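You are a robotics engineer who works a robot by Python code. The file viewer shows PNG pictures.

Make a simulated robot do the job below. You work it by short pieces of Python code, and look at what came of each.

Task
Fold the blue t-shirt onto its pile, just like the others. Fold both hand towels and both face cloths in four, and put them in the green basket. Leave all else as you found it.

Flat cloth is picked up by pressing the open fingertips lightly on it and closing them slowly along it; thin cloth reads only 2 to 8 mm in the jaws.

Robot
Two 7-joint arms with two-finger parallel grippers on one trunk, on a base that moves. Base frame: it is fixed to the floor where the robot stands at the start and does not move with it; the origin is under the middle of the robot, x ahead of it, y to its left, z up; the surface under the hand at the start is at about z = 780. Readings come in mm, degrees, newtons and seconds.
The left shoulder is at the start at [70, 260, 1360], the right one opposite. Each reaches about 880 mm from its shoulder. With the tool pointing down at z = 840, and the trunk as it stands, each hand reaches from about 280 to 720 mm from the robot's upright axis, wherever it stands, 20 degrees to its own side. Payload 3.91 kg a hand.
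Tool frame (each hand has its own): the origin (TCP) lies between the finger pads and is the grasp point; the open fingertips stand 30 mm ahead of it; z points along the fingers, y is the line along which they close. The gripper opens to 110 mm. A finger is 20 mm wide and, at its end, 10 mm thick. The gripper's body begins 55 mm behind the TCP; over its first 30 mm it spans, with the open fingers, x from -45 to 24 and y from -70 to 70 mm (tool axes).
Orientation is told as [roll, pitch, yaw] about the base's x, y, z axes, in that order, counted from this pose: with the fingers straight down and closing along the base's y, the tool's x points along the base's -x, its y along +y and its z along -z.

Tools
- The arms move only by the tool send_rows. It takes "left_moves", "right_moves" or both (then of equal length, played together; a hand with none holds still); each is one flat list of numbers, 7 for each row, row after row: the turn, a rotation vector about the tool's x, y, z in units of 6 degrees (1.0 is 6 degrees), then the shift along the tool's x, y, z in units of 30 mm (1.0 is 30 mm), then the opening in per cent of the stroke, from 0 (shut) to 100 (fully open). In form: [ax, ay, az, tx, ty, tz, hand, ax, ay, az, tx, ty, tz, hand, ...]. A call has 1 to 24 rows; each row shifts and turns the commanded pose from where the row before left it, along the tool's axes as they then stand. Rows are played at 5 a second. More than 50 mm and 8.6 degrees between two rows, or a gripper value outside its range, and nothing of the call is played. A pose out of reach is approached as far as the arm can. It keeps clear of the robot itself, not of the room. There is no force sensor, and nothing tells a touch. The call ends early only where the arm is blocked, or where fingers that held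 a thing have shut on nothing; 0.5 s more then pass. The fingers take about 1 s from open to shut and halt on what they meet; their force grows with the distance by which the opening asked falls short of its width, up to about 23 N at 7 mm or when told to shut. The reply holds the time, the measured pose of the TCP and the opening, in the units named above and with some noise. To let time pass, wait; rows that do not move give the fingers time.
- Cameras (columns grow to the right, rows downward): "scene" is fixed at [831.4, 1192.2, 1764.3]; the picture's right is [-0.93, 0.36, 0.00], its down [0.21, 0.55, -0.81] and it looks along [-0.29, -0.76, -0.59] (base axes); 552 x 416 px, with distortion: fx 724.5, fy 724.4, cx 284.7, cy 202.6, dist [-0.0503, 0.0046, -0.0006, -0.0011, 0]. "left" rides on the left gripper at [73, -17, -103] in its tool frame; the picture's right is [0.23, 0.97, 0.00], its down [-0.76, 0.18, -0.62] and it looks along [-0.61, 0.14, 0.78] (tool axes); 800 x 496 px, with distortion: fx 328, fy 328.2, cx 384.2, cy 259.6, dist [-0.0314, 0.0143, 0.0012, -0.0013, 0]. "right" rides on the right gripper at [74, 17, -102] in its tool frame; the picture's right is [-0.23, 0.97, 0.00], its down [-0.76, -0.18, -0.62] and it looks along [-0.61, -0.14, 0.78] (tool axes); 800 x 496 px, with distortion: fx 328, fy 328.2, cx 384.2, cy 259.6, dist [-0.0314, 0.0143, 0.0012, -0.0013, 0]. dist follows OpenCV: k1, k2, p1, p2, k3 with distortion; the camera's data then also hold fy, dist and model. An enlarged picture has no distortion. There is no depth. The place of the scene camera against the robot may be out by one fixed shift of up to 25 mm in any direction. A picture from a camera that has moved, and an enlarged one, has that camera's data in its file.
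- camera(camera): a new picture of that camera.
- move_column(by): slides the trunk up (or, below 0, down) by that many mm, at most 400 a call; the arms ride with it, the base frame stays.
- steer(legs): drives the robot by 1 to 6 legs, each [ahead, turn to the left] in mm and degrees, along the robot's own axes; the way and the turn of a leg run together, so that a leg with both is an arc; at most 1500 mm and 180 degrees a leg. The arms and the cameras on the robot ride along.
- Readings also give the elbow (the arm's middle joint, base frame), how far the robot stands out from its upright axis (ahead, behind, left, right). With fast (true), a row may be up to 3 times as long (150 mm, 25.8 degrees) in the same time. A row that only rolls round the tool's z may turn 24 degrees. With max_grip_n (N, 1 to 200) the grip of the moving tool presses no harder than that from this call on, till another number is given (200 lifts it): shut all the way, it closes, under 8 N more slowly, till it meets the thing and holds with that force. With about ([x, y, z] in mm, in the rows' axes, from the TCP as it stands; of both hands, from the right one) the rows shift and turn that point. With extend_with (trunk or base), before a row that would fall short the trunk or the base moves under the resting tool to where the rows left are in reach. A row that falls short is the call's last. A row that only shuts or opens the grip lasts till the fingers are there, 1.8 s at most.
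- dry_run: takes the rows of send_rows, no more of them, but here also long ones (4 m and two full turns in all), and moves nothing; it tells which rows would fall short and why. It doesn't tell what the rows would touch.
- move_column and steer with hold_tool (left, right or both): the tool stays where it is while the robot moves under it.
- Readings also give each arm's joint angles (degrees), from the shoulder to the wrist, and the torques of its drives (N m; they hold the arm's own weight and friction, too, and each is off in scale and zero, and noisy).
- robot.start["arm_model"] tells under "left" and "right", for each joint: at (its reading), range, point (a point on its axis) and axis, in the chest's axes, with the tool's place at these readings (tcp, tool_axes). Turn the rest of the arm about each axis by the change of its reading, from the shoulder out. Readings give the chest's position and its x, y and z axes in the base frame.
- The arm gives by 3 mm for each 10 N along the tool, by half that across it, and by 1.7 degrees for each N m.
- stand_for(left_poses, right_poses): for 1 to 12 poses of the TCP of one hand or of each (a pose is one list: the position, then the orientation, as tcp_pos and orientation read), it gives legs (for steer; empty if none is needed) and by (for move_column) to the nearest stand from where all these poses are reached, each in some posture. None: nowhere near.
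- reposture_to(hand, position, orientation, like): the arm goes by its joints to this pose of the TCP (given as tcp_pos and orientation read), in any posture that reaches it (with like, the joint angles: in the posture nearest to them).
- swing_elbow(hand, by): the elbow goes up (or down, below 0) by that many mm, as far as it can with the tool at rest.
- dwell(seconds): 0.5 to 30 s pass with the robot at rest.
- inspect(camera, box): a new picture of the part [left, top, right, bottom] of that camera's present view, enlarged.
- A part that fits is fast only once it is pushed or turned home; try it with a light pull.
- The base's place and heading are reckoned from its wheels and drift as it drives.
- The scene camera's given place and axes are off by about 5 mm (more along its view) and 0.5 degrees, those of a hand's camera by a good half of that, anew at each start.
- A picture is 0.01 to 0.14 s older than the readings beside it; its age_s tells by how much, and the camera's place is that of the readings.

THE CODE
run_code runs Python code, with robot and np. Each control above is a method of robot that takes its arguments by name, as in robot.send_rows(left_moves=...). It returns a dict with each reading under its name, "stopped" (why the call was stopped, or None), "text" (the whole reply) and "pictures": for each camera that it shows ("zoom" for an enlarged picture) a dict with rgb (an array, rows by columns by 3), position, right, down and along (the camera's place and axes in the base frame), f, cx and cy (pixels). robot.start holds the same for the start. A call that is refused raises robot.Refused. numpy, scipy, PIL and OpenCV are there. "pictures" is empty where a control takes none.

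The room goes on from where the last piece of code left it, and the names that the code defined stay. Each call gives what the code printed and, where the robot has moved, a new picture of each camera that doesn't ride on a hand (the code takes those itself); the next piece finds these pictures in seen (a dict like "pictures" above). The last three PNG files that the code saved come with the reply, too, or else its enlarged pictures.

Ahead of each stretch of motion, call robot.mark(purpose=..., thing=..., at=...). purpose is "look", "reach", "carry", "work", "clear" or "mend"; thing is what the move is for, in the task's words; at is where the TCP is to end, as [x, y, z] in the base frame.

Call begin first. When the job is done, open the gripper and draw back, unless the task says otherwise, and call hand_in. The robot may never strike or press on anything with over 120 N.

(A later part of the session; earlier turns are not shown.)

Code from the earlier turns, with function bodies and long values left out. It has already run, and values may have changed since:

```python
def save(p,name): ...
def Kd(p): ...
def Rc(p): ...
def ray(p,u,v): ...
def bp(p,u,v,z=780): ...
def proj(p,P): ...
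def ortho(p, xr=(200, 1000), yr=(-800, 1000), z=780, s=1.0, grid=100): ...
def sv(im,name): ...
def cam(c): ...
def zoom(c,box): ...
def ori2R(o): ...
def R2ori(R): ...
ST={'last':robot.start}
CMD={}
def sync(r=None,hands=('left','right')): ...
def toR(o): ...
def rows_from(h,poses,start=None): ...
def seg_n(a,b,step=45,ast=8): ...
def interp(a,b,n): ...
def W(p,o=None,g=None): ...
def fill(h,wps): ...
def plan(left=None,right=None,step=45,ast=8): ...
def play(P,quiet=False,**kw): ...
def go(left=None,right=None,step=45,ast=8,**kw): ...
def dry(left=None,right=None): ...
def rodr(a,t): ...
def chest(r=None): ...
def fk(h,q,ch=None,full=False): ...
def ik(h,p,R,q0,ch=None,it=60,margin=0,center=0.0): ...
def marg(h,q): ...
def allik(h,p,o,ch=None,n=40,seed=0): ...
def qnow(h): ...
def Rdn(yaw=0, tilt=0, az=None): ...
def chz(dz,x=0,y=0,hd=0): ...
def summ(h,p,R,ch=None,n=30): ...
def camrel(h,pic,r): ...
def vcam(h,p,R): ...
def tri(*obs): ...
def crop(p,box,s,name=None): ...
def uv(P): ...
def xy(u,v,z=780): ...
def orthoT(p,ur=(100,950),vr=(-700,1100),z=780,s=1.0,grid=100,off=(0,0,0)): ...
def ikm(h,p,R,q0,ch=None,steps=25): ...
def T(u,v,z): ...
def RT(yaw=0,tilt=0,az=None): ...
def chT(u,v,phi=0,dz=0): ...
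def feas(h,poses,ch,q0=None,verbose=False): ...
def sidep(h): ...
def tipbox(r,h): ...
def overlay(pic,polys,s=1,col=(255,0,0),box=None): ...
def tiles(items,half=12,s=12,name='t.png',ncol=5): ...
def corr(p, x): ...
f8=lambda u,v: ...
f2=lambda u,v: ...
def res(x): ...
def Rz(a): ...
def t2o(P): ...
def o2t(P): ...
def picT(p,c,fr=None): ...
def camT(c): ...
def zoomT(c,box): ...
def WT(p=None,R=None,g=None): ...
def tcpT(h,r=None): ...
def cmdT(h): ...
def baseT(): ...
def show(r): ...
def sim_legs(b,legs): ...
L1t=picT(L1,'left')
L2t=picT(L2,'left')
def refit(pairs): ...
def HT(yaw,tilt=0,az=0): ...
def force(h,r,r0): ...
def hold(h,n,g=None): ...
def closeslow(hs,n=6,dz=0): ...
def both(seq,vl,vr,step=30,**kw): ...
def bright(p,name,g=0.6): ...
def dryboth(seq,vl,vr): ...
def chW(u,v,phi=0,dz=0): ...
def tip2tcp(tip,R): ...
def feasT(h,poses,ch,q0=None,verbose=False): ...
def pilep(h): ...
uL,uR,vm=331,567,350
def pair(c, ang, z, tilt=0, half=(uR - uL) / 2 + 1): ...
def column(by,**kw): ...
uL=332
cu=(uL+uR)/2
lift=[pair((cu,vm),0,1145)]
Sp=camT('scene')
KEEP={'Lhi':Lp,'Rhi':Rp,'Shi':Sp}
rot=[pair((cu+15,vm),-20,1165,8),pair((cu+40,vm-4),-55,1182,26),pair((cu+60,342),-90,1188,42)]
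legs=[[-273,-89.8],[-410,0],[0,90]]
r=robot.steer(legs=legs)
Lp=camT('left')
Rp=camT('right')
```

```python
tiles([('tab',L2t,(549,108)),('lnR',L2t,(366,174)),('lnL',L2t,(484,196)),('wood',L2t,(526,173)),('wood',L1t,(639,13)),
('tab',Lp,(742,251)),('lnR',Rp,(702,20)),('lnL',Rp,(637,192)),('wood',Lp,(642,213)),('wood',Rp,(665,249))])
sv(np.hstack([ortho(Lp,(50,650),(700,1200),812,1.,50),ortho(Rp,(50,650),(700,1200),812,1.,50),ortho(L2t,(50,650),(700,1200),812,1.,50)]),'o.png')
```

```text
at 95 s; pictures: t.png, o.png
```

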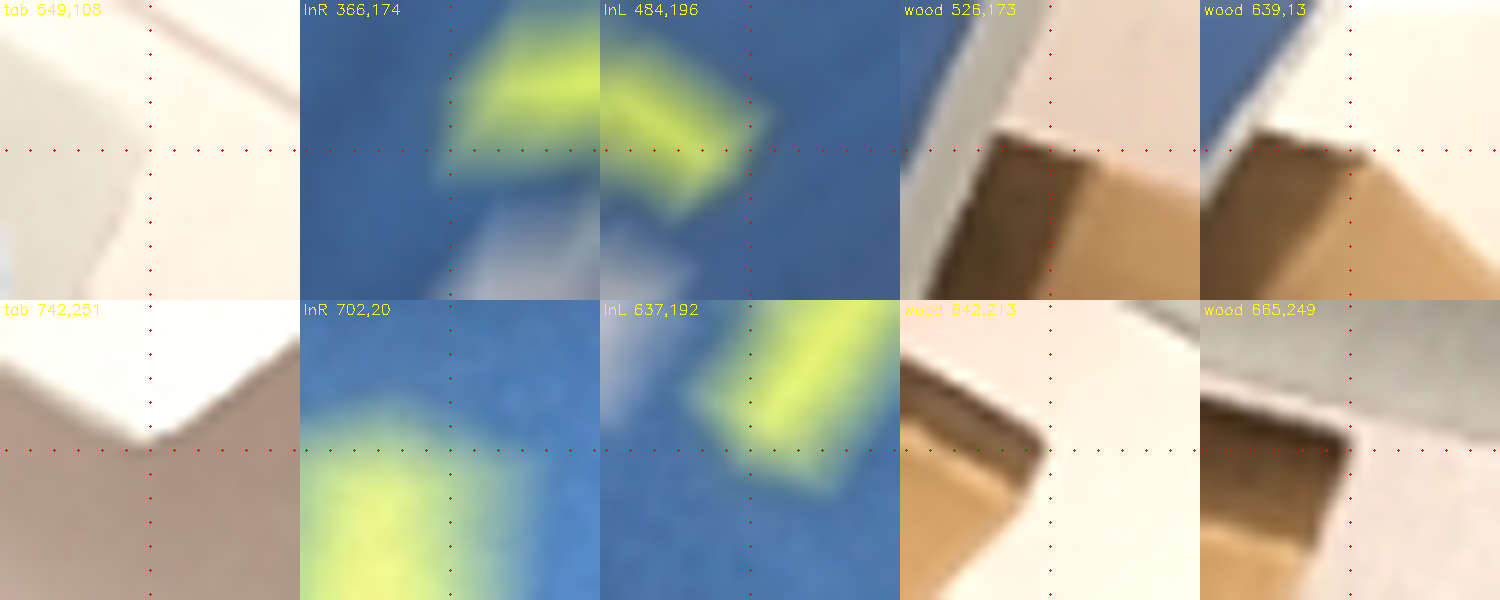

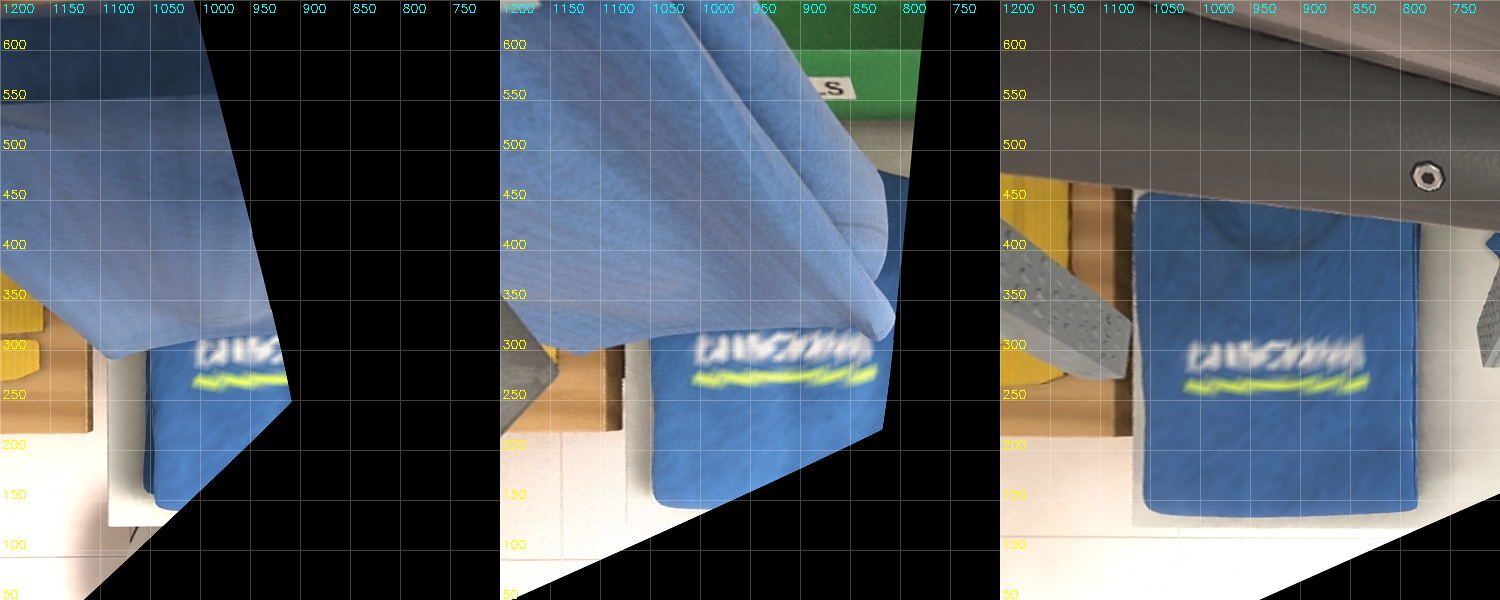

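```python
wood=tri((L2t,530,174.3),(L1t,640.5,13.5));print('wood',wood,tri((Lp,639.5,217.5),(Rp,662,257)))
wood=wood[0]
prs=[(bp(Lp,741.5,250.7,780),bp(L2t,549.3,107.3,780)),(bp(Rp,699.5,19,812),bp(L2t,366.5,171,812)),(bp(Rp,637.5,193,812),bp(L2t,482.5,197,812)),(bp(Lp,639.5,217.5,wood[2]),wood),(bp(Rp,662,257,wood[2]),wood)]
print(prs)
refit(prs)
Lp=picT(Lp['raw'],'left');Rp=picT(Rp['raw'],'right')
print('hem L corner',tri((Lp,601,169),(Rp,592,262)),'hem R',bp(Rp,655,12,875),'shoulder R',bp(Rp,555,18,890))
for px in [(458,20),(458,60)]: print('basket',bp(Rp,*px,780))
print(tcpT('left'),tcpT('right'))
```

```text
wood (array([ 211. , 1131.3,  774.6]), [0.2, 0.2]) (array([ 215.2, 1123.7,  772.3]), [1.3, 1.3])
[(array([ 115.1, 1098.6,  780. ]), array([ 113.3, 1104. ,  780. ])), (array([276.2, 823.8, 812. ]), array([271.8, 830.7, 812. ])), (array([ 271.9, 1007. ,  812. ]), array([ 264.2, 1014.2,  812. ])), (array([ 214.1, 1123.2,  774.6]), array([ 211. , 1131.3,  774.6])), (array([ 216.7, 1121.8,  774.6]), array([ 211. , 1131.3,  774.6]))]
frame {'th': np.float64(-8.973954442011184), 'off': array([ -1. , -19.7,   0. ])} res [array([-2.6,  2.2]), array([-0.4,  0.5]), array([3.1, 0.2]), array([-1.4, -0.7]), array([ 1.2, -2.1])] base [-194.8  923.     3.9]
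hem L corner (array([ 279.5, 1077.6,  893.2]), [2.9, 2.9]) hem R [297.9 812.9 875. ] shoulder R [373.3 808.9 890. ]
basket [546.6 818.7 780. ]
basket [548.4 869.9 780. ]
[ 300.8 1069.7 1211. ] [ 316.7  833.3 1210.7]
at 95 s; pictures: none, as the robot has not moved
```

```python
VC=922
def ridge(u,z,tilt): return pair((u,VC),-90,z,tilt)
def goridge(seq,**kw):
    w=[ridge(*s) for s in seq];return go([a for a,b in w],[b for a,b in w],**kw)
def dryridge(seq):
    w=[ridge(*s) for s in seq];return dry([a for a,b in w],[b for a,b in w])
dryridge([(450,1180,42),(525,1140,42),(500,1108,42),(330,980,42),(150,830,45)])
robot.mark(purpose='carry',thing='blue t-shirt',at=t2o([505,VC+118,1160]).tolist())
r=goridge([(460,1178,42),(525,1140,42)],step=[28,18])
Lp=camT('left');Rp=camT('right');save(Lp,'left.png');save(Rp,'right.png')
```

```text
right hand would fall short: row 5 (row 5: joint 3, 5 at its end (1 is at the shoulder); short by 142.0 mm and 2.0 degrees; another posture of the arm reaches the last pose; with extend_with the robot looks for a place from which the rows are in reach)
  left [ 506.5 1041.4 1161.6] [-42.1  -0.1  90.1] open 6.8 q [ 101    6 -124   80  -46  -24 -109] tq [22.3  2.   3.7 -4.3  0.5 -0.8  0.2]
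  right [ 505.7  802.6 1161.9] [-41.9   0.3  90.1] open 6.5 q [ 103   16 -126   90  -49  -29   76] tq [24.6  0.1  7.2 -2.9  0.4 -0.7 -0. ]
  t 98.7 base [-194.8  923.     3.9] chest z 1428.8 stopped: None
at 100 s; pictures: scene, left.png, right.png
```

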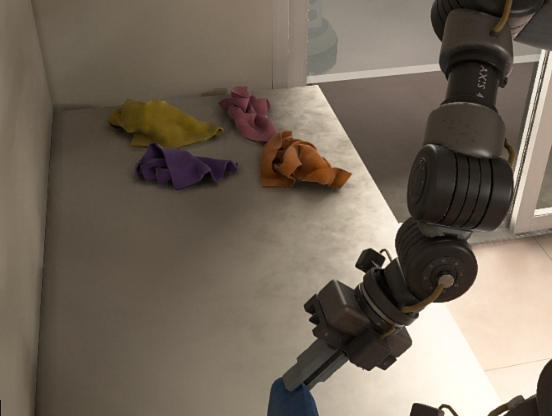

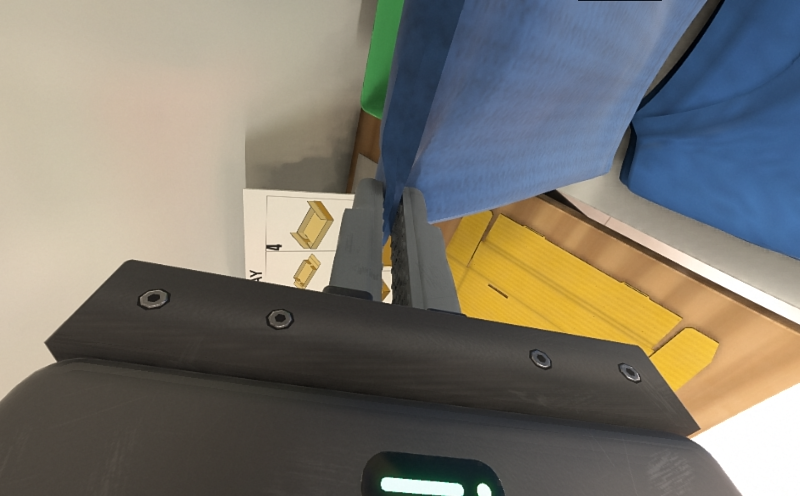

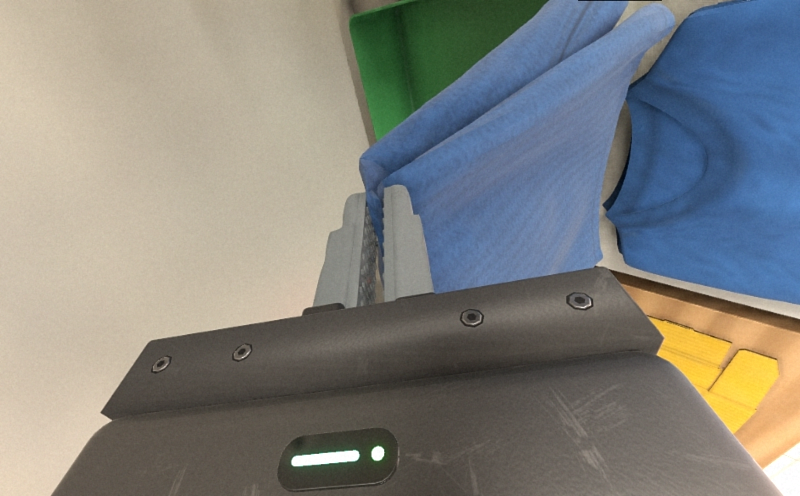

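```python
print('hem L corner',tri((Lp,610,171),(Rp,600,262)),'hem R',bp(Rp,675,18,835))
print('pile collar tips',tri((Lp,632,122),(Rp,604,205)),'shoulder',tri((Lp,621,180),(Rp,623,258)))
for t1,t2 in ((42,35),(35,25),(30,15),(50,55),(55,65),(20,0)):
    print(t1,t2,end=' ');dryridge([(500,1105,42),(420,1060,(42+t1)/2),(330,980,t1),(240,900,(t1+t2)/2),(150,828,t2)])
```

```text
hem L corner (array([ 476.6, 1050.2,  837. ]), [3.2, 3.2]) hem R [468.5 787.4 835. ]
pile collar tips (array([ 494.3, 1007.8,  768.8]), [6.6, 6.6]) shoulder (array([ 460.3, 1061. ,  803.2]), [0.4, 0.4])
42 35 every row is in reach
35 25 every row is in reach
30 15 every row is in reach
50 55 every row is in reach
55 65 every row is in reach
20 0 every row is in reach
at 100 s; pictures: scene
```

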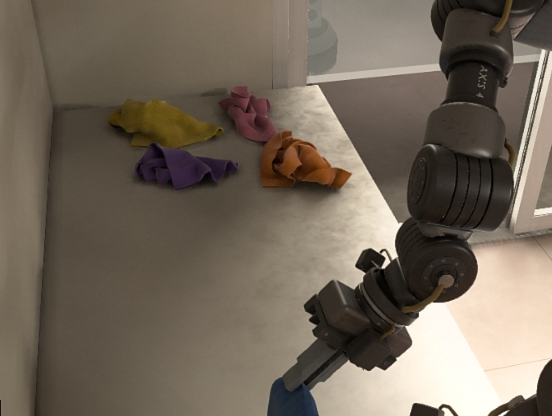

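```python
seq1=[(524,1094,42),(490,1090,42),(440,1086,42),(330,1000,42)]
seq2=[(240,915,40),(172,845,38),(154,829,38)]
dryridge(seq1+seq2)
robot.mark(purpose='carry',thing='blue t-shirt',at=t2o([136,VC+118,853]).tolist())
r=goridge(seq1,step=[16,17,20,22])
Lp=camT('left');Rp=camT('right');save(Lp,'left.png');save(Rp,'right.png')
dryridge(seq2)
```

```text
right hand would fall short: row 6, 7 (row 6: joint 3, 5 at its end (1 is at the shoulder); short by 85.0 mm and 1.0 degrees; another posture of the arm reaches the last pose; with extend_with the robot looks for a place from which the rows are in reach)
  left [ 311.3 1041.  1022.5] [-42.2  -0.2  90.1] open 6.8 q [  84    5 -127  108  -65  -58  -78] tq [18.8 -0.8  3.3  0.1 -0.3 -0.7  0.3]
  right [ 309.6  802.9 1022.9] [-42.    0.2  90.1] open 6.5 q [  85    7 -131  115  -74  -60  120] tq [19.9 -0.6  5.9  0.4 -0.6 -0.4  0. ]
  t 104.1 base [-194.8  923.     3.9] chest z 1428.5 stopped: None
right hand would fall short: row 2, 3 (row 2: joint 3, 5 at its end (1 is at the shoulder); short by 85.0 mm and 1.0 degrees; another posture of the arm reaches the last pose; with extend_with the robot looks for a place from which the rows are in reach)
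at 104 s; pictures: scene, left.png, right.png
```

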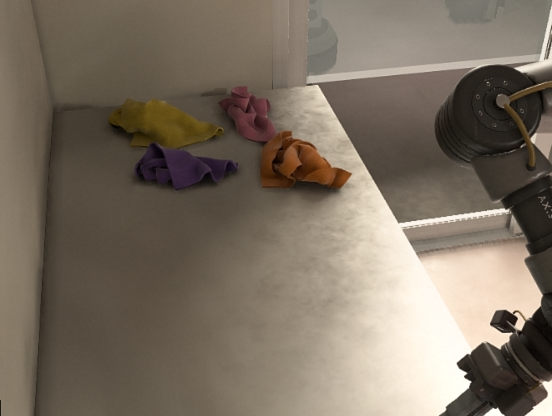

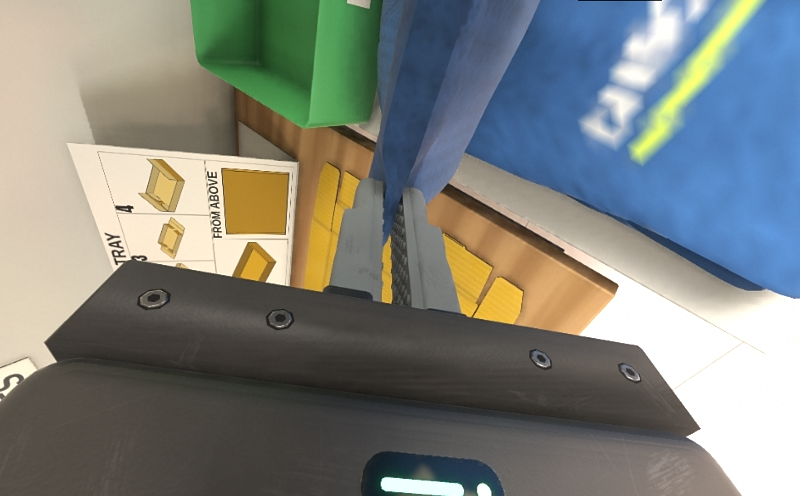

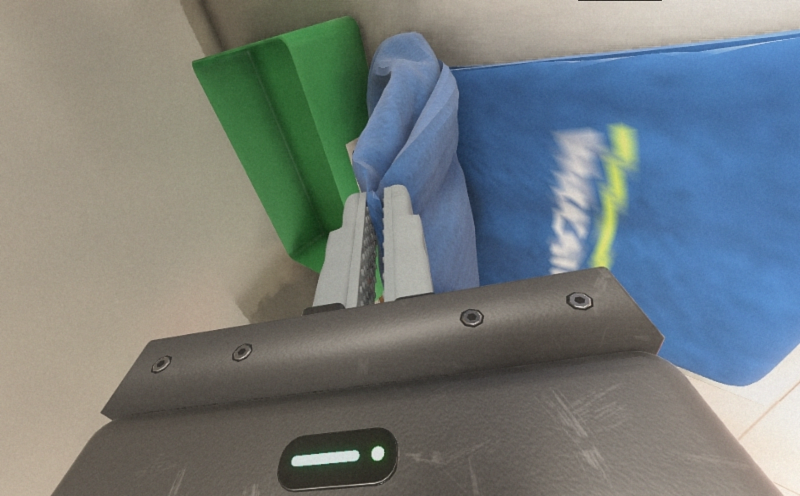

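```python
for t1,t2,t3 in ((35,30,30),(30,25,25),(32,22,20),(25,15,10),(50,55,55),(55,60,60)):
    print(t1,t2,t3,end=' ');dryridge([(240,915,t1),(172,845,t2),(154,829,t3)])
bright(zoomT('right',[320,10,520,190]),'z1.png',.9)
```

```text
35 30 30 every row is in reach
30 25 25 every row is in reach
32 22 20 every row is in reach
25 15 10 every row is in reach
50 55 55 right hand would fall short: row 1, 2, 3 (row 1: joint 3, 5 at its end (1 is at the shoulder); short by 73.0 mm and 5.0 degrees; another posture of the arm reaches the last pose; with extend_with the robot looks for a place from which the rows are in reach)
55 60 60 right hand would fall short: row 1, 2, 3 (row 1: joint 3, 5 at its end (1 is at the shoulder); short by 86.0 mm and 8.0 degrees; another posture of the arm reaches the last pose; with extend_with the robot looks for a place from which the rows are in reach)
at 104 s; pictures: scene, z1.png
```

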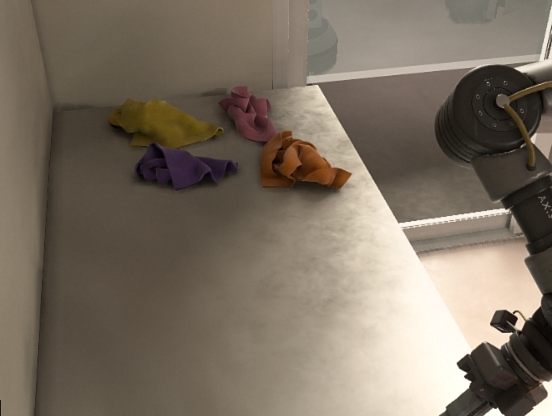

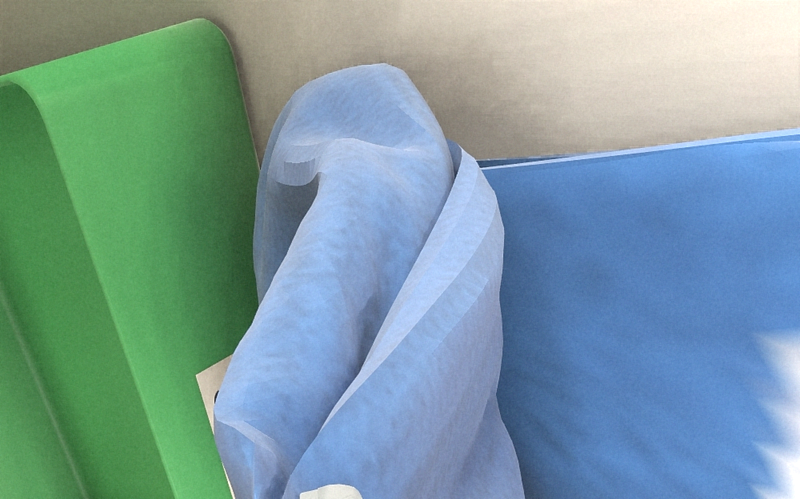

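```python
r=goridge([(240,917,35),(174,848,30),(155,830,30)],step=[22,20,13])
Lp=camT('left');Rp=camT('right');save(Lp,'left.png');save(Rp,'right.png')
sv(ortho(Rp,(50,650),(700,1200),822,1.4,50),'o.png')
```

```text
left [ 141.9 1041.8  857.2] [-30.2  -0.1  90.1] open 7.1 q [  58    6 -131  102  -54  -71  -88] tq [12.1 -2.3  1.3  3.3 -0.1  0.   0.2]
  right [140.5 802.9 857.2] [-30.4  -0.3  89.9] open 7.1 q [  56    7 -132  105  -68  -73  113] tq [11.9 -2.   3.4  3.2  0.2  0.7 -0.1]
  t 107.6 base [-194.7  923.1    3.9] chest z 1428.7 stopped: None
at 108 s; pictures: scene, left.png, right.png, o.png
```

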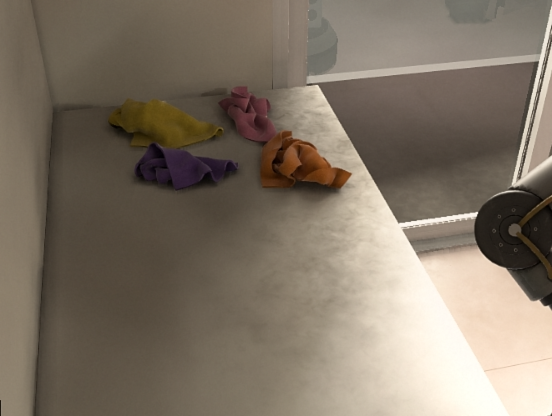

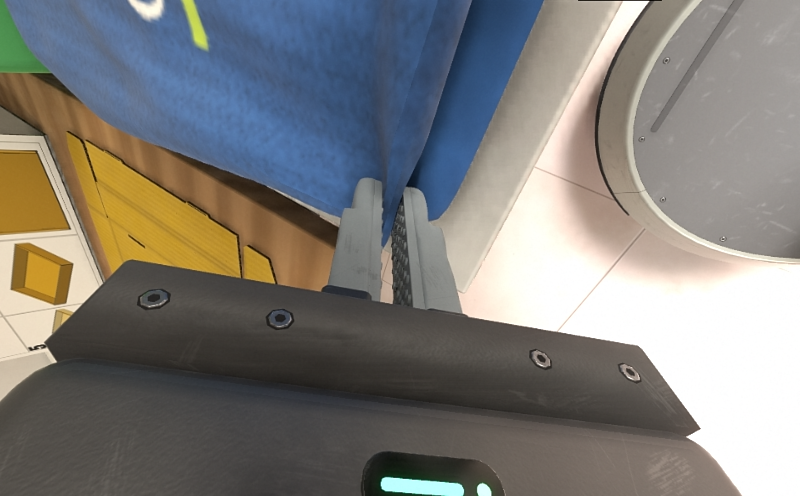

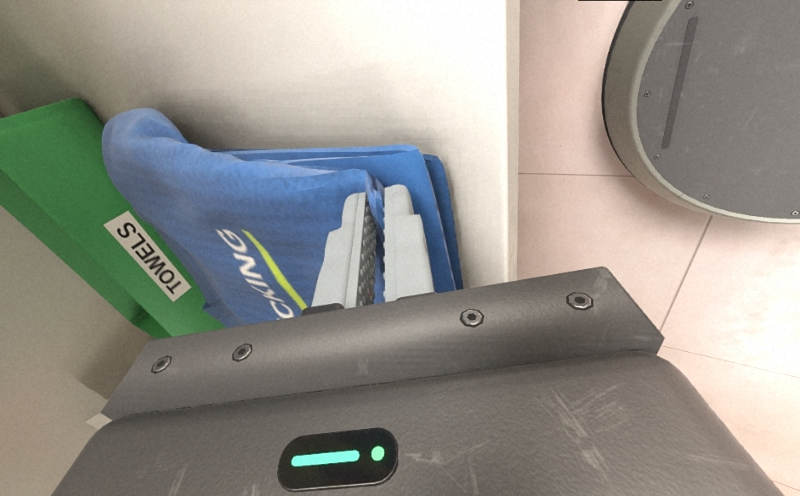

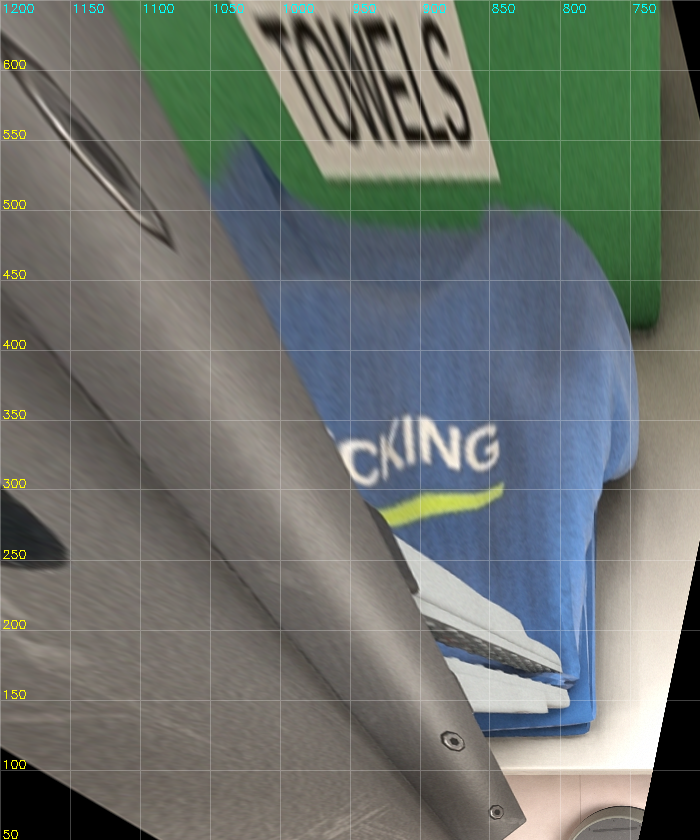

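```python
bright(zoomT('right',[60,80,330,260]),'z1.png',.9);bright(zoomT('left',[0,0,400,250]),'z2.png',.9)
for px in [(104,130),(130,109),(157,109),(185,138),(212,152),(412,146)]: print(px,bp(Rp,*px,785),bp(Rp,*px,810))
```

```text
(104, 130) [535.4 764.1 785. ] [459.1 757.7 810. ]
(130, 109) [445.  748.9 785. ] [383.5 745.1 810. ]
(157, 109) [397.7 752.7 785. ] [344.  748.2 810. ]
(185, 138) [381.4 778.7 785. ] [330.4 770.  810. ]
(212, 152) [352.2 792.  785. ] [306.  781.1 810. ]
(412, 146) [159.7 790.8 785. ] [145.1 780.1 810. ]
at 108 s; pictures: z1.png, z2.png
```

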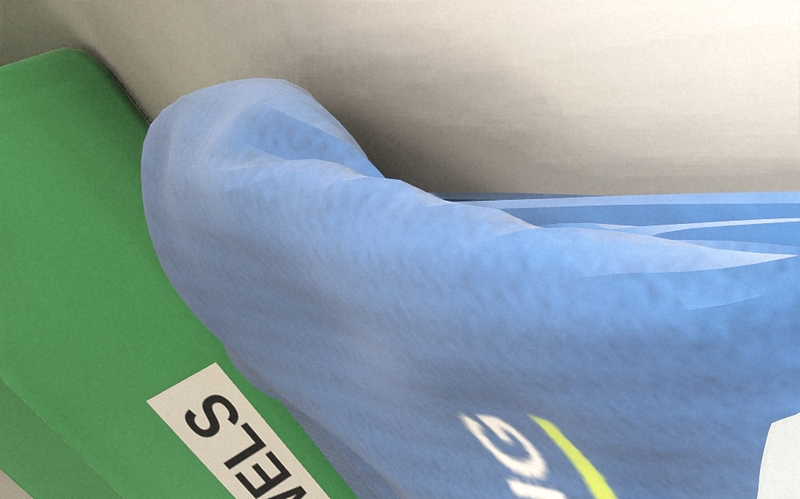

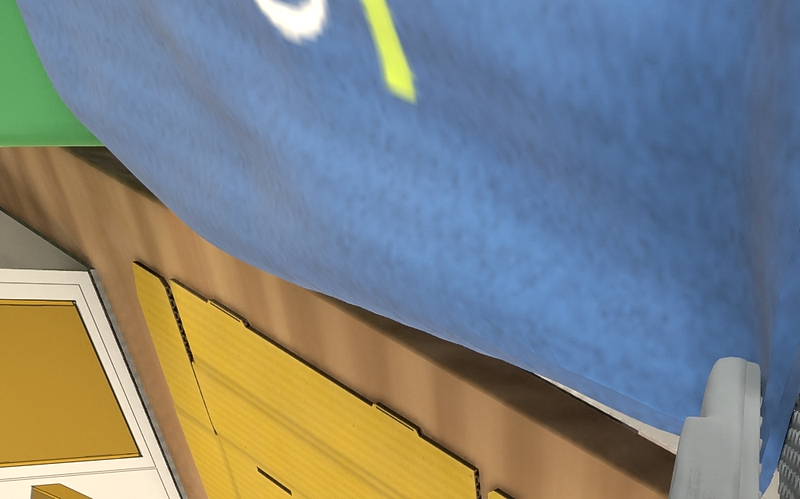

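```python
for px in [(40,60),(103,121),(200,163),(340,210)]: print(px,bp(Lp,*px,820),bp(Lp,*px,840))
def ridge_g(u,z,t,g):
    a,b=ridge(u,z,t);return (a[0],a[1],g),(b[0],b[1],g)
w=[ridge_g(155,831,30,24),ridge_g(146,852,30,30),ridge_g(142,890,28,35)]
w.append((WT([290,1010,1040],HT(90,0),40),WT([290,790,1040],HT(90,0),40)))
dry([a for a,b in w],[b for a,b in w])
robot.mark(purpose='clear',thing='blue t-shirt',at=t2o([290,1010,1040]).tolist())
r=go([a for a,b in w],[b for a,b in w],step=[10,12,20,35])
Lp=camT('left');Rp=camT('right');save(Lp,'left.png');save(Rp,'right.png')
sv(np.hstack([ortho(Lp,(50,650),(700,1200),830,1.3,50),ortho(Rp,(50,650),(700,1200),830,1.3,50)]),'o.png')
```

```text
(40, 60) [ 496.1 1074.1  820. ] [ 437.3 1058.6  840. ]
(103, 121) [ 421.5 1097.7  820. ] [ 373.9 1078.7  840. ]
(200, 163) [ 302.6 1085.2  820. ] [ 272.8 1068.1  840. ]
(340, 210) [ 186.2 1064.5  820. ] [ 173.9 1050.5  840. ]
right hand would fall short: row 3 (row 3: joint 3, 5 at its end (1 is at the shoulder); short by 11.0 mm and 0.0 degrees; another posture of the arm reaches the last pose; with extend_with the robot looks for a place from which the rows are in reach)
  left [ 128.6 1040.8  917.2] [-27.9   0.1  90.2] open 38.1 q [  65   -5 -135  114  -84  -63  -46] tq [13.7 -3.3  2.3  2.  -0.6 -0.5  0.2]
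  right [130.2 802.5 906.3] [-28.2   0.1  90. ] open 39.1 q [  66   -9 -147  116  -84  -62  153] tq [15.5 -2.5  3.9  2.5 -0.5 -0.1  0. ]
  t 110.8 base [-194.8  923.     3.9] chest z 1427.6 stopped: None
  err left [-154.6   55.6 -122.8]
  err right [-155.9   37.2 -133.7]
at 111 s; pictures: scene, left.png, right.png, o.png
```

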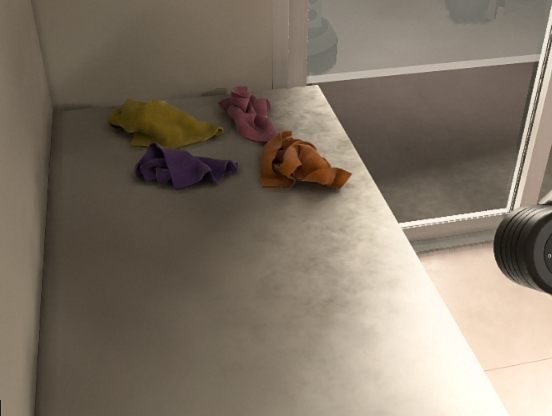

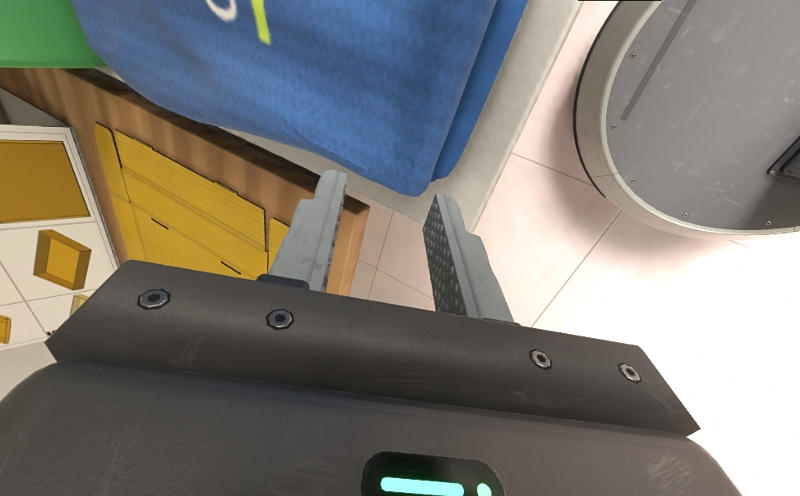

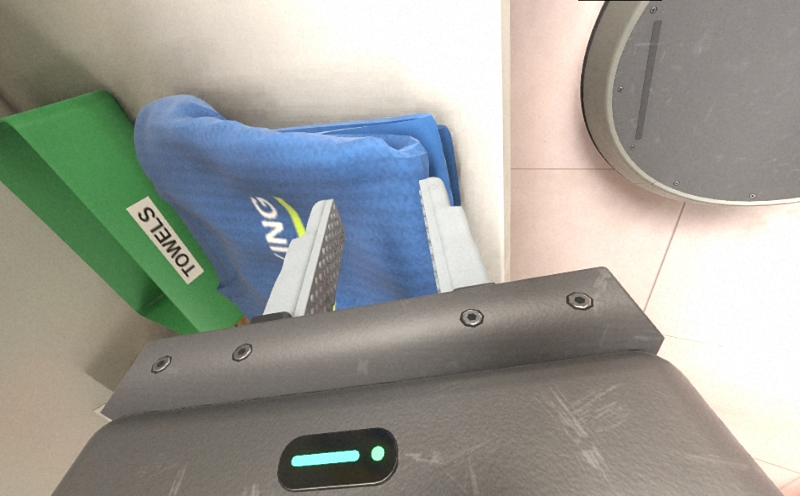

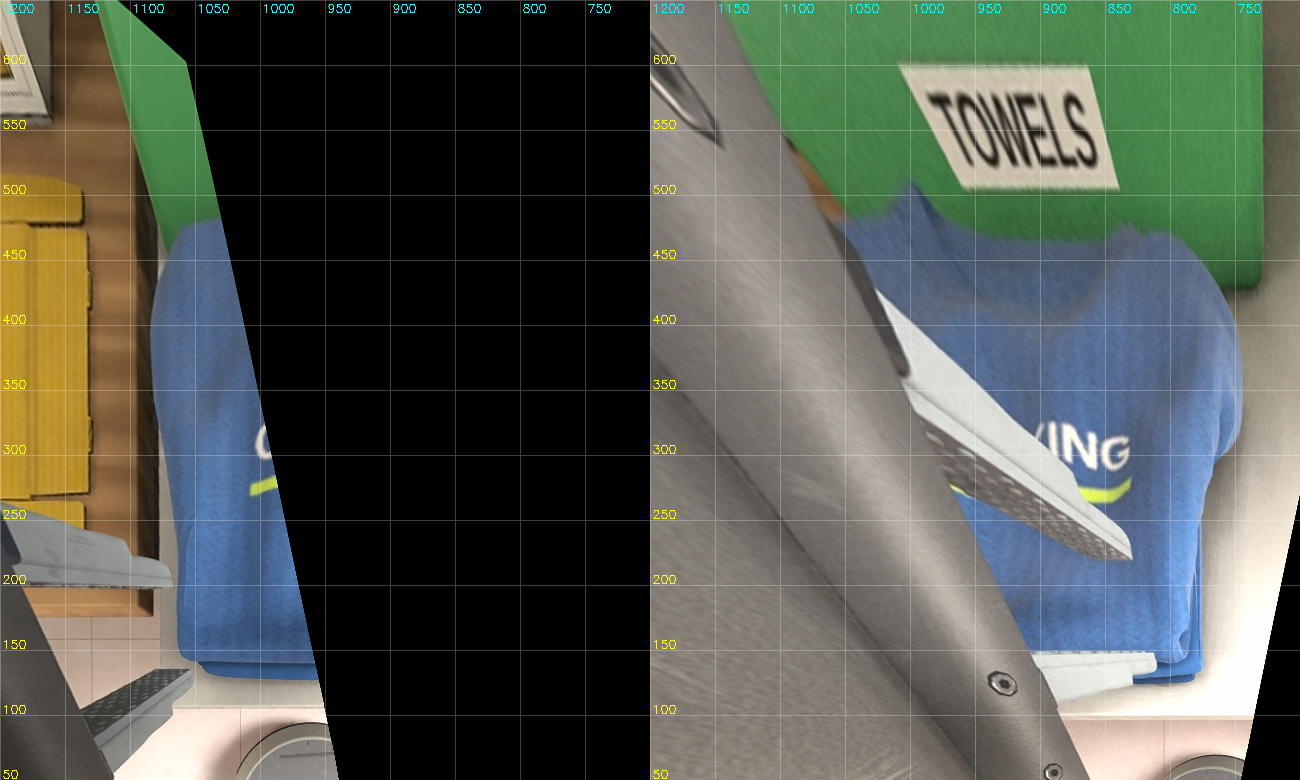

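```python
sync()
def dryP(P):
    # dry-run a planned row list (first 24 rows in detail, the rest thinned)
    n=len(next(iter(P.values())));idx=list(range(n)) if n<=24 else sorted(set(np.round(np.linspace(0,n-1,24)).astype(int)))
    r=robot.dry_run(**{h+'_moves':rows_from(h,[P[h][i] for i in idx]) for h in P})
    return 'every row is in reach' in r['text'],r['text']
def play(P,quiet=False,check=True,**kw):
    if check and 'extend_with' not in kw:
        ok,t=dryP(P)
        if not ok: raise RuntimeError('not played: '+t)
    n=len(next(iter(P.values())));nc=int(np.ceil(n/24));sz=int(np.ceil(n/nc))
    for i in range(0,n,sz):
        args={h+'_moves':rows_from(h,P[h][i:i+sz]) for h in P}
        r=robot.send_rows(**args,**kw);ST['last']=r
        for h in P: CMD[h]=list(P[h][i:i+sz][-1])
        e=max(np.linalg.norm(np.array(r[h+'_tcp_pos'])-CMD[h][0]) for h in P)
        if r['stopped'] or e>9:
            sync(r,tuple(P));show(r);raise RuntimeError('stopped or short: %s %.0f\n%s'%(r['stopped'],e,r['text'][-400:]))
    if not quiet: show(r)
    for h in P:
        e=np.array(r[h+'_tcp_pos'])-CMD[h][0]
        if np.linalg.norm(e)>2.5: print('  err',h,e)
    return r
robot.mark(purpose='clear',thing='blue t-shirt',at=t2o([300,1000,1060]).tolist())
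r=go([WT([190,1030,950],HT(90,12)),WT([300,1000,1060],HT(90,0))],[WT([190,795,940],HT(90,12)),WT([310,770,1060],HT(90,0))],step=35)
Lp=camT('left');Rp=camT('right');save(Lp,'left.png');save(Rp,'right.png')
sv(np.hstack([ortho(Lp,(50,650),(700,1200),830,1.3,50),ortho(Rp,(50,650),(700,1200),830,1.3,50)]),'o.png')
```

```text
left [ 299.6  999.  1060.2] [ 0.1 -0.1 89.8] open 44.2 q [  90    4 -112   89  -68    0  -99] tq [19.8  0.8  4.  -1.3  0.  -0.3  0.3]
  right [ 310.6  769.7 1060.3] [ 0.4 -0.4 90.3] open 43.9 q [  92   24 -117  102  -64   -3   81] tq [21.3 -0.9  7.7 -0.5  0.2  0.1  0.1]
  t 113.0 base [-194.8  923.     3.9] chest z 1429.4 stopped: None
at 113 s; pictures: scene, left.png, right.png, o.png
```

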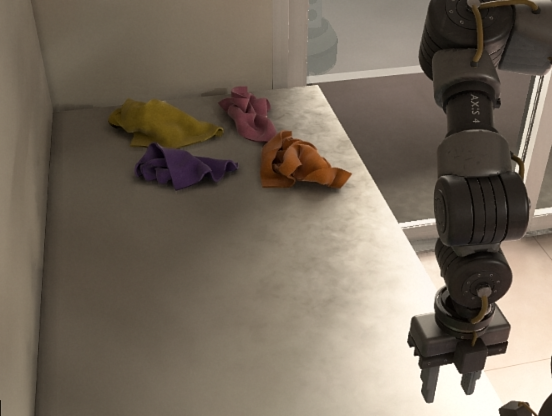

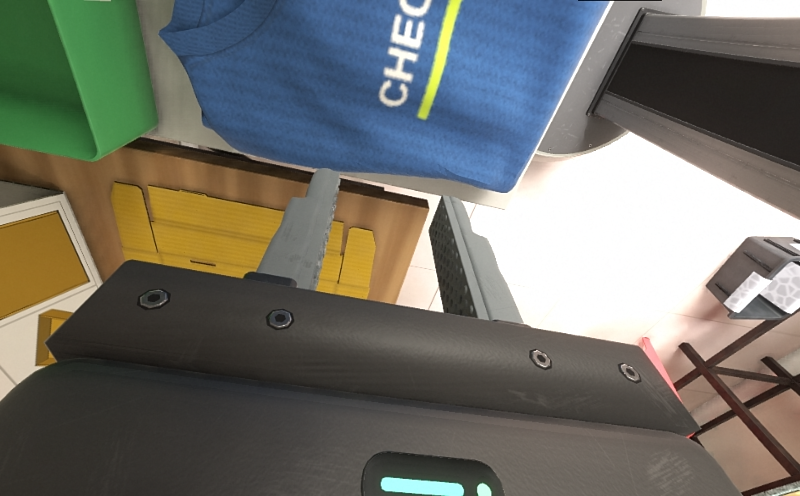

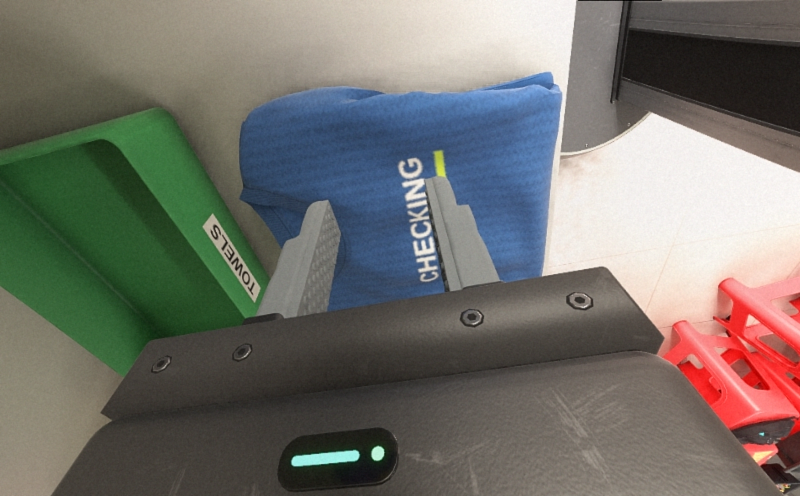

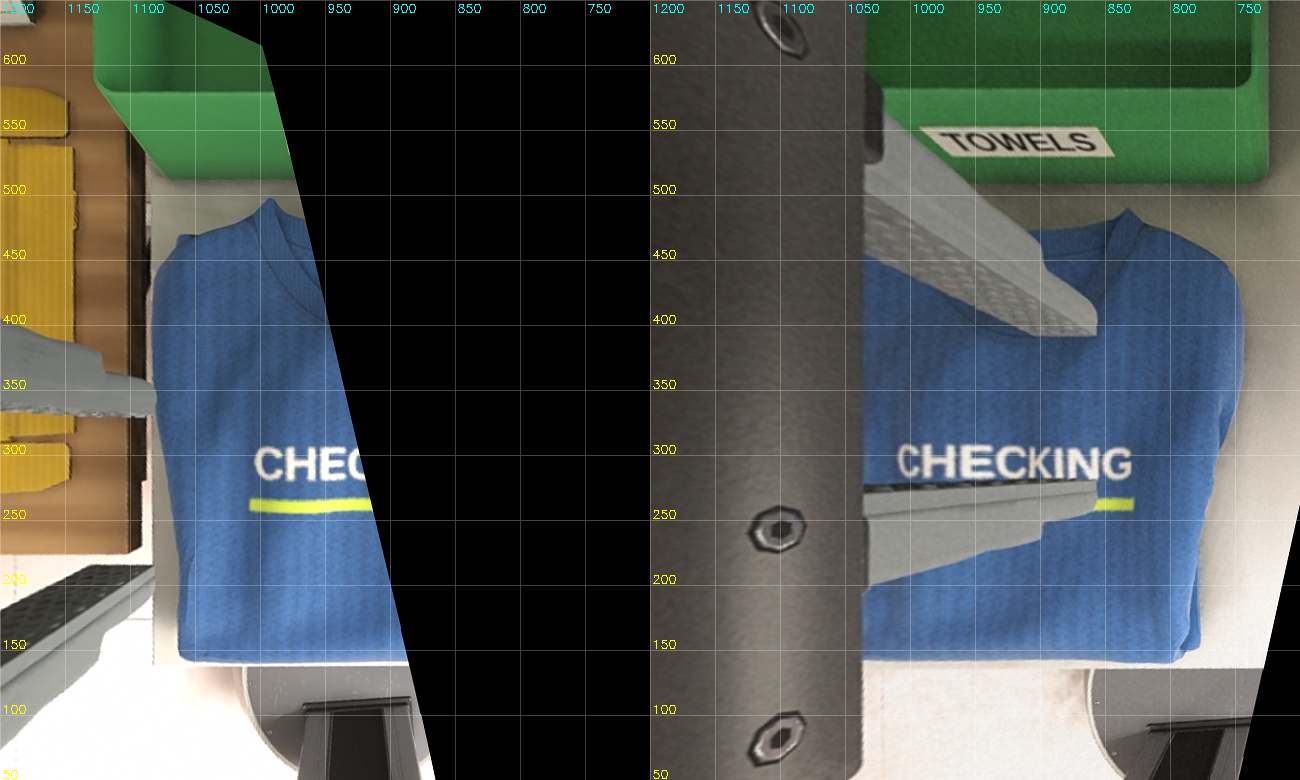

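```python
KEEP['Lpile']=Lp;KEEP['Rpile']=Rp
bright(zoomT('right',[220,50,460,200]),'z1.png',.9);bright(zoomT('left',[140,0,440,200]),'z2.png',.9)
bright(zoomT('right',[380,50,600,190]),'z3.png',.9)
print('C',tri((Lp,394,107),(Rp,430,283)))
```

```text
C (array([ 293. , 1000.6,  844.2]), [2.3, 2.3])
at 113 s; pictures: z1.png, z2.png, z3.png
```

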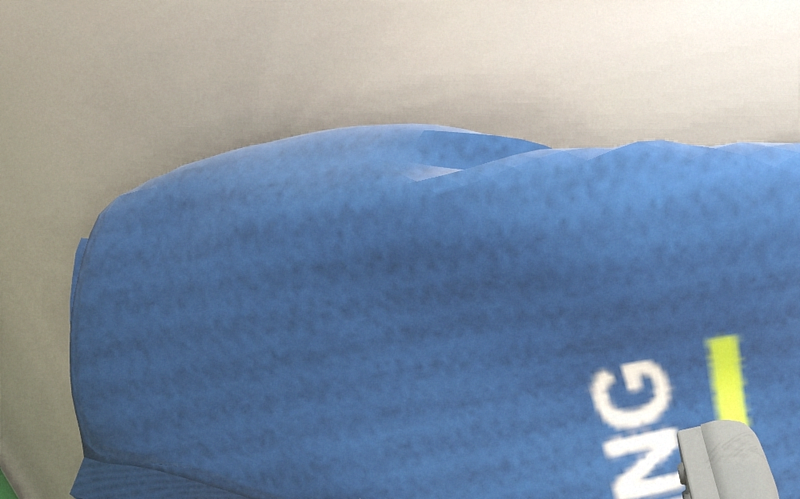

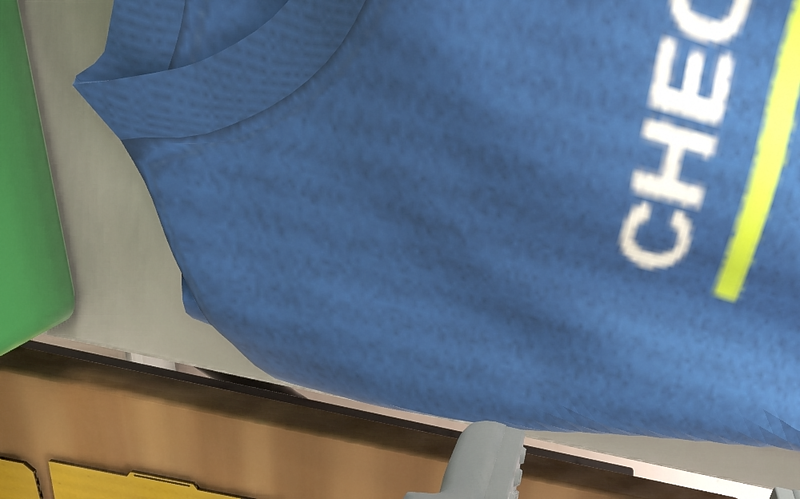

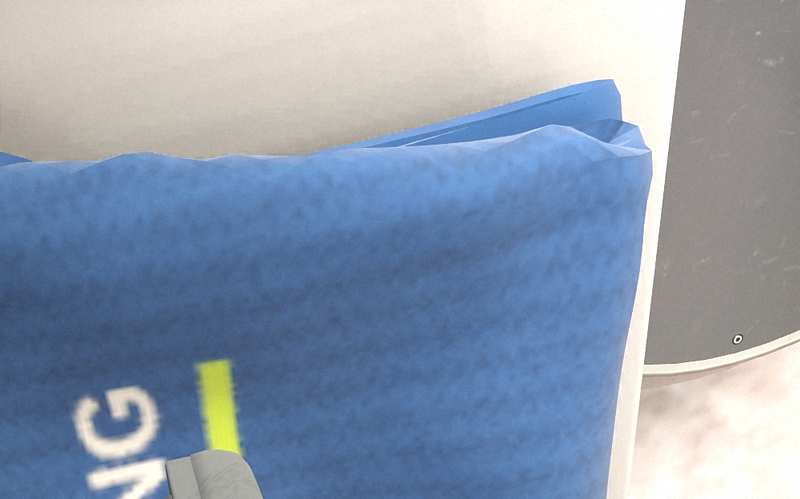

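```python
def Rx(a): return rodr(np.array([1.,0,0]),np.radians(a))
def Ry(a): return rodr(np.array([0,1.,0]),np.radians(a))
def shR(h,roll,pitch):
    s=1 if h=='left' else -1
    return Ry(-pitch)@Rx(-s*roll)@HT(180)
print(shR('left',45,50)[:,2],shR('right',45,50)[:,2])
b=baseT()
for dz in (70,0,-30,-60,-100):
    ch=chW(b[0],b[1],b[2],dz);out=[]
    for h,s in (('left',1),('right',-1)):
        ps=[(tip2tcp([u,915+s*w,z],shR(h,ro,pi)),shR(h,ro,pi)) for u,w,z,ro,pi in ((448,135,825,0,0),(430,118,880,40,15),(340,118,980,50,40),(250,118,1070,50,55),(455,118,845,35,0))]
        out.append(feasT(h,ps,ch,q0=[75,20,-115,70,-60,0,0]))
    print(dz,out)
```

```text
[ 0.5 -0.7 -0.5] [ 0.5  0.7 -0.5]
70 [[-88, 37, 51, 22, -77], [-13, 52, 45, 18, -2]]
0 [[-25, 44, 41, 13, 14], [25, 53, 35, 8, 38]]
-30 [[-5, 47, 37, 10, 25], [25, 51, 31, 5, 42]]
-60 [[6, 48, 34, 7, 30], [24, 50, 27, 1, 42]]
-100 [[13, 47, 30, 3, 33], [23, 49, 24, -9, 41]]
at 113 s; pictures: none, as the robot has not moved
```

```python
robot.mark(purpose='mend',thing='blue t-shirt',at=t2o([448,1050,930]).tolist())
r=go([WT([448,1048,1070],HT(180),62)],[WT([448,776,1070],HT(180),62)],step=40)
r=column(-140);show(r)
Lp=camT('left');Rp=camT('right');save(Lp,'left.png');save(Rp,'right.png')
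sv(np.hstack([ortho(Lp,(250,550),(700,1150),830,1.7,50),ortho(Rp,(250,550),(700,1150),830,1.7,50)]),'o.png')
```

```text
left [ 447.3 1046.4 1069.5] [   0.    -0.2 -179.9] open 68.3 q [  86   -6 -114   36  -73   16  -48] tq [23.6  0.3  1.8 -3.   0.  -0.3  0.2]
  right [ 448.9  776.  1069. ] [   0.1    0.  -179.6] open 68.0 q [  95   10 -128   65  -58   19  -28] tq [26.1  0.1  6.  -3.   0.3  0.1  0. ]
  t 115.8 base [-194.8  923.     3.9] chest z 1427.1 stopped: None
  left [ 447.2 1046.5  930.4] [  0.   0. 180.] open 68.3 q [  86   -6 -114   36  -73   17  -48] tq [23.  -0.8  1.5 -3.4  0.1 -0.3  0.3]
  right [448.3 776.2 929.9] [   0.1    0.1 -179.8] open 68.0 q [  95   10 -128   65  -58   19  -28] tq [25.8 -0.7  5.4 -3.2  0.3  0.1 -0. ]
  t 118.0 base [-194.8  923.     3.9] chest z 1287.8 stopped: None
at 118 s; pictures: scene, left.png, right.png, o.png
```

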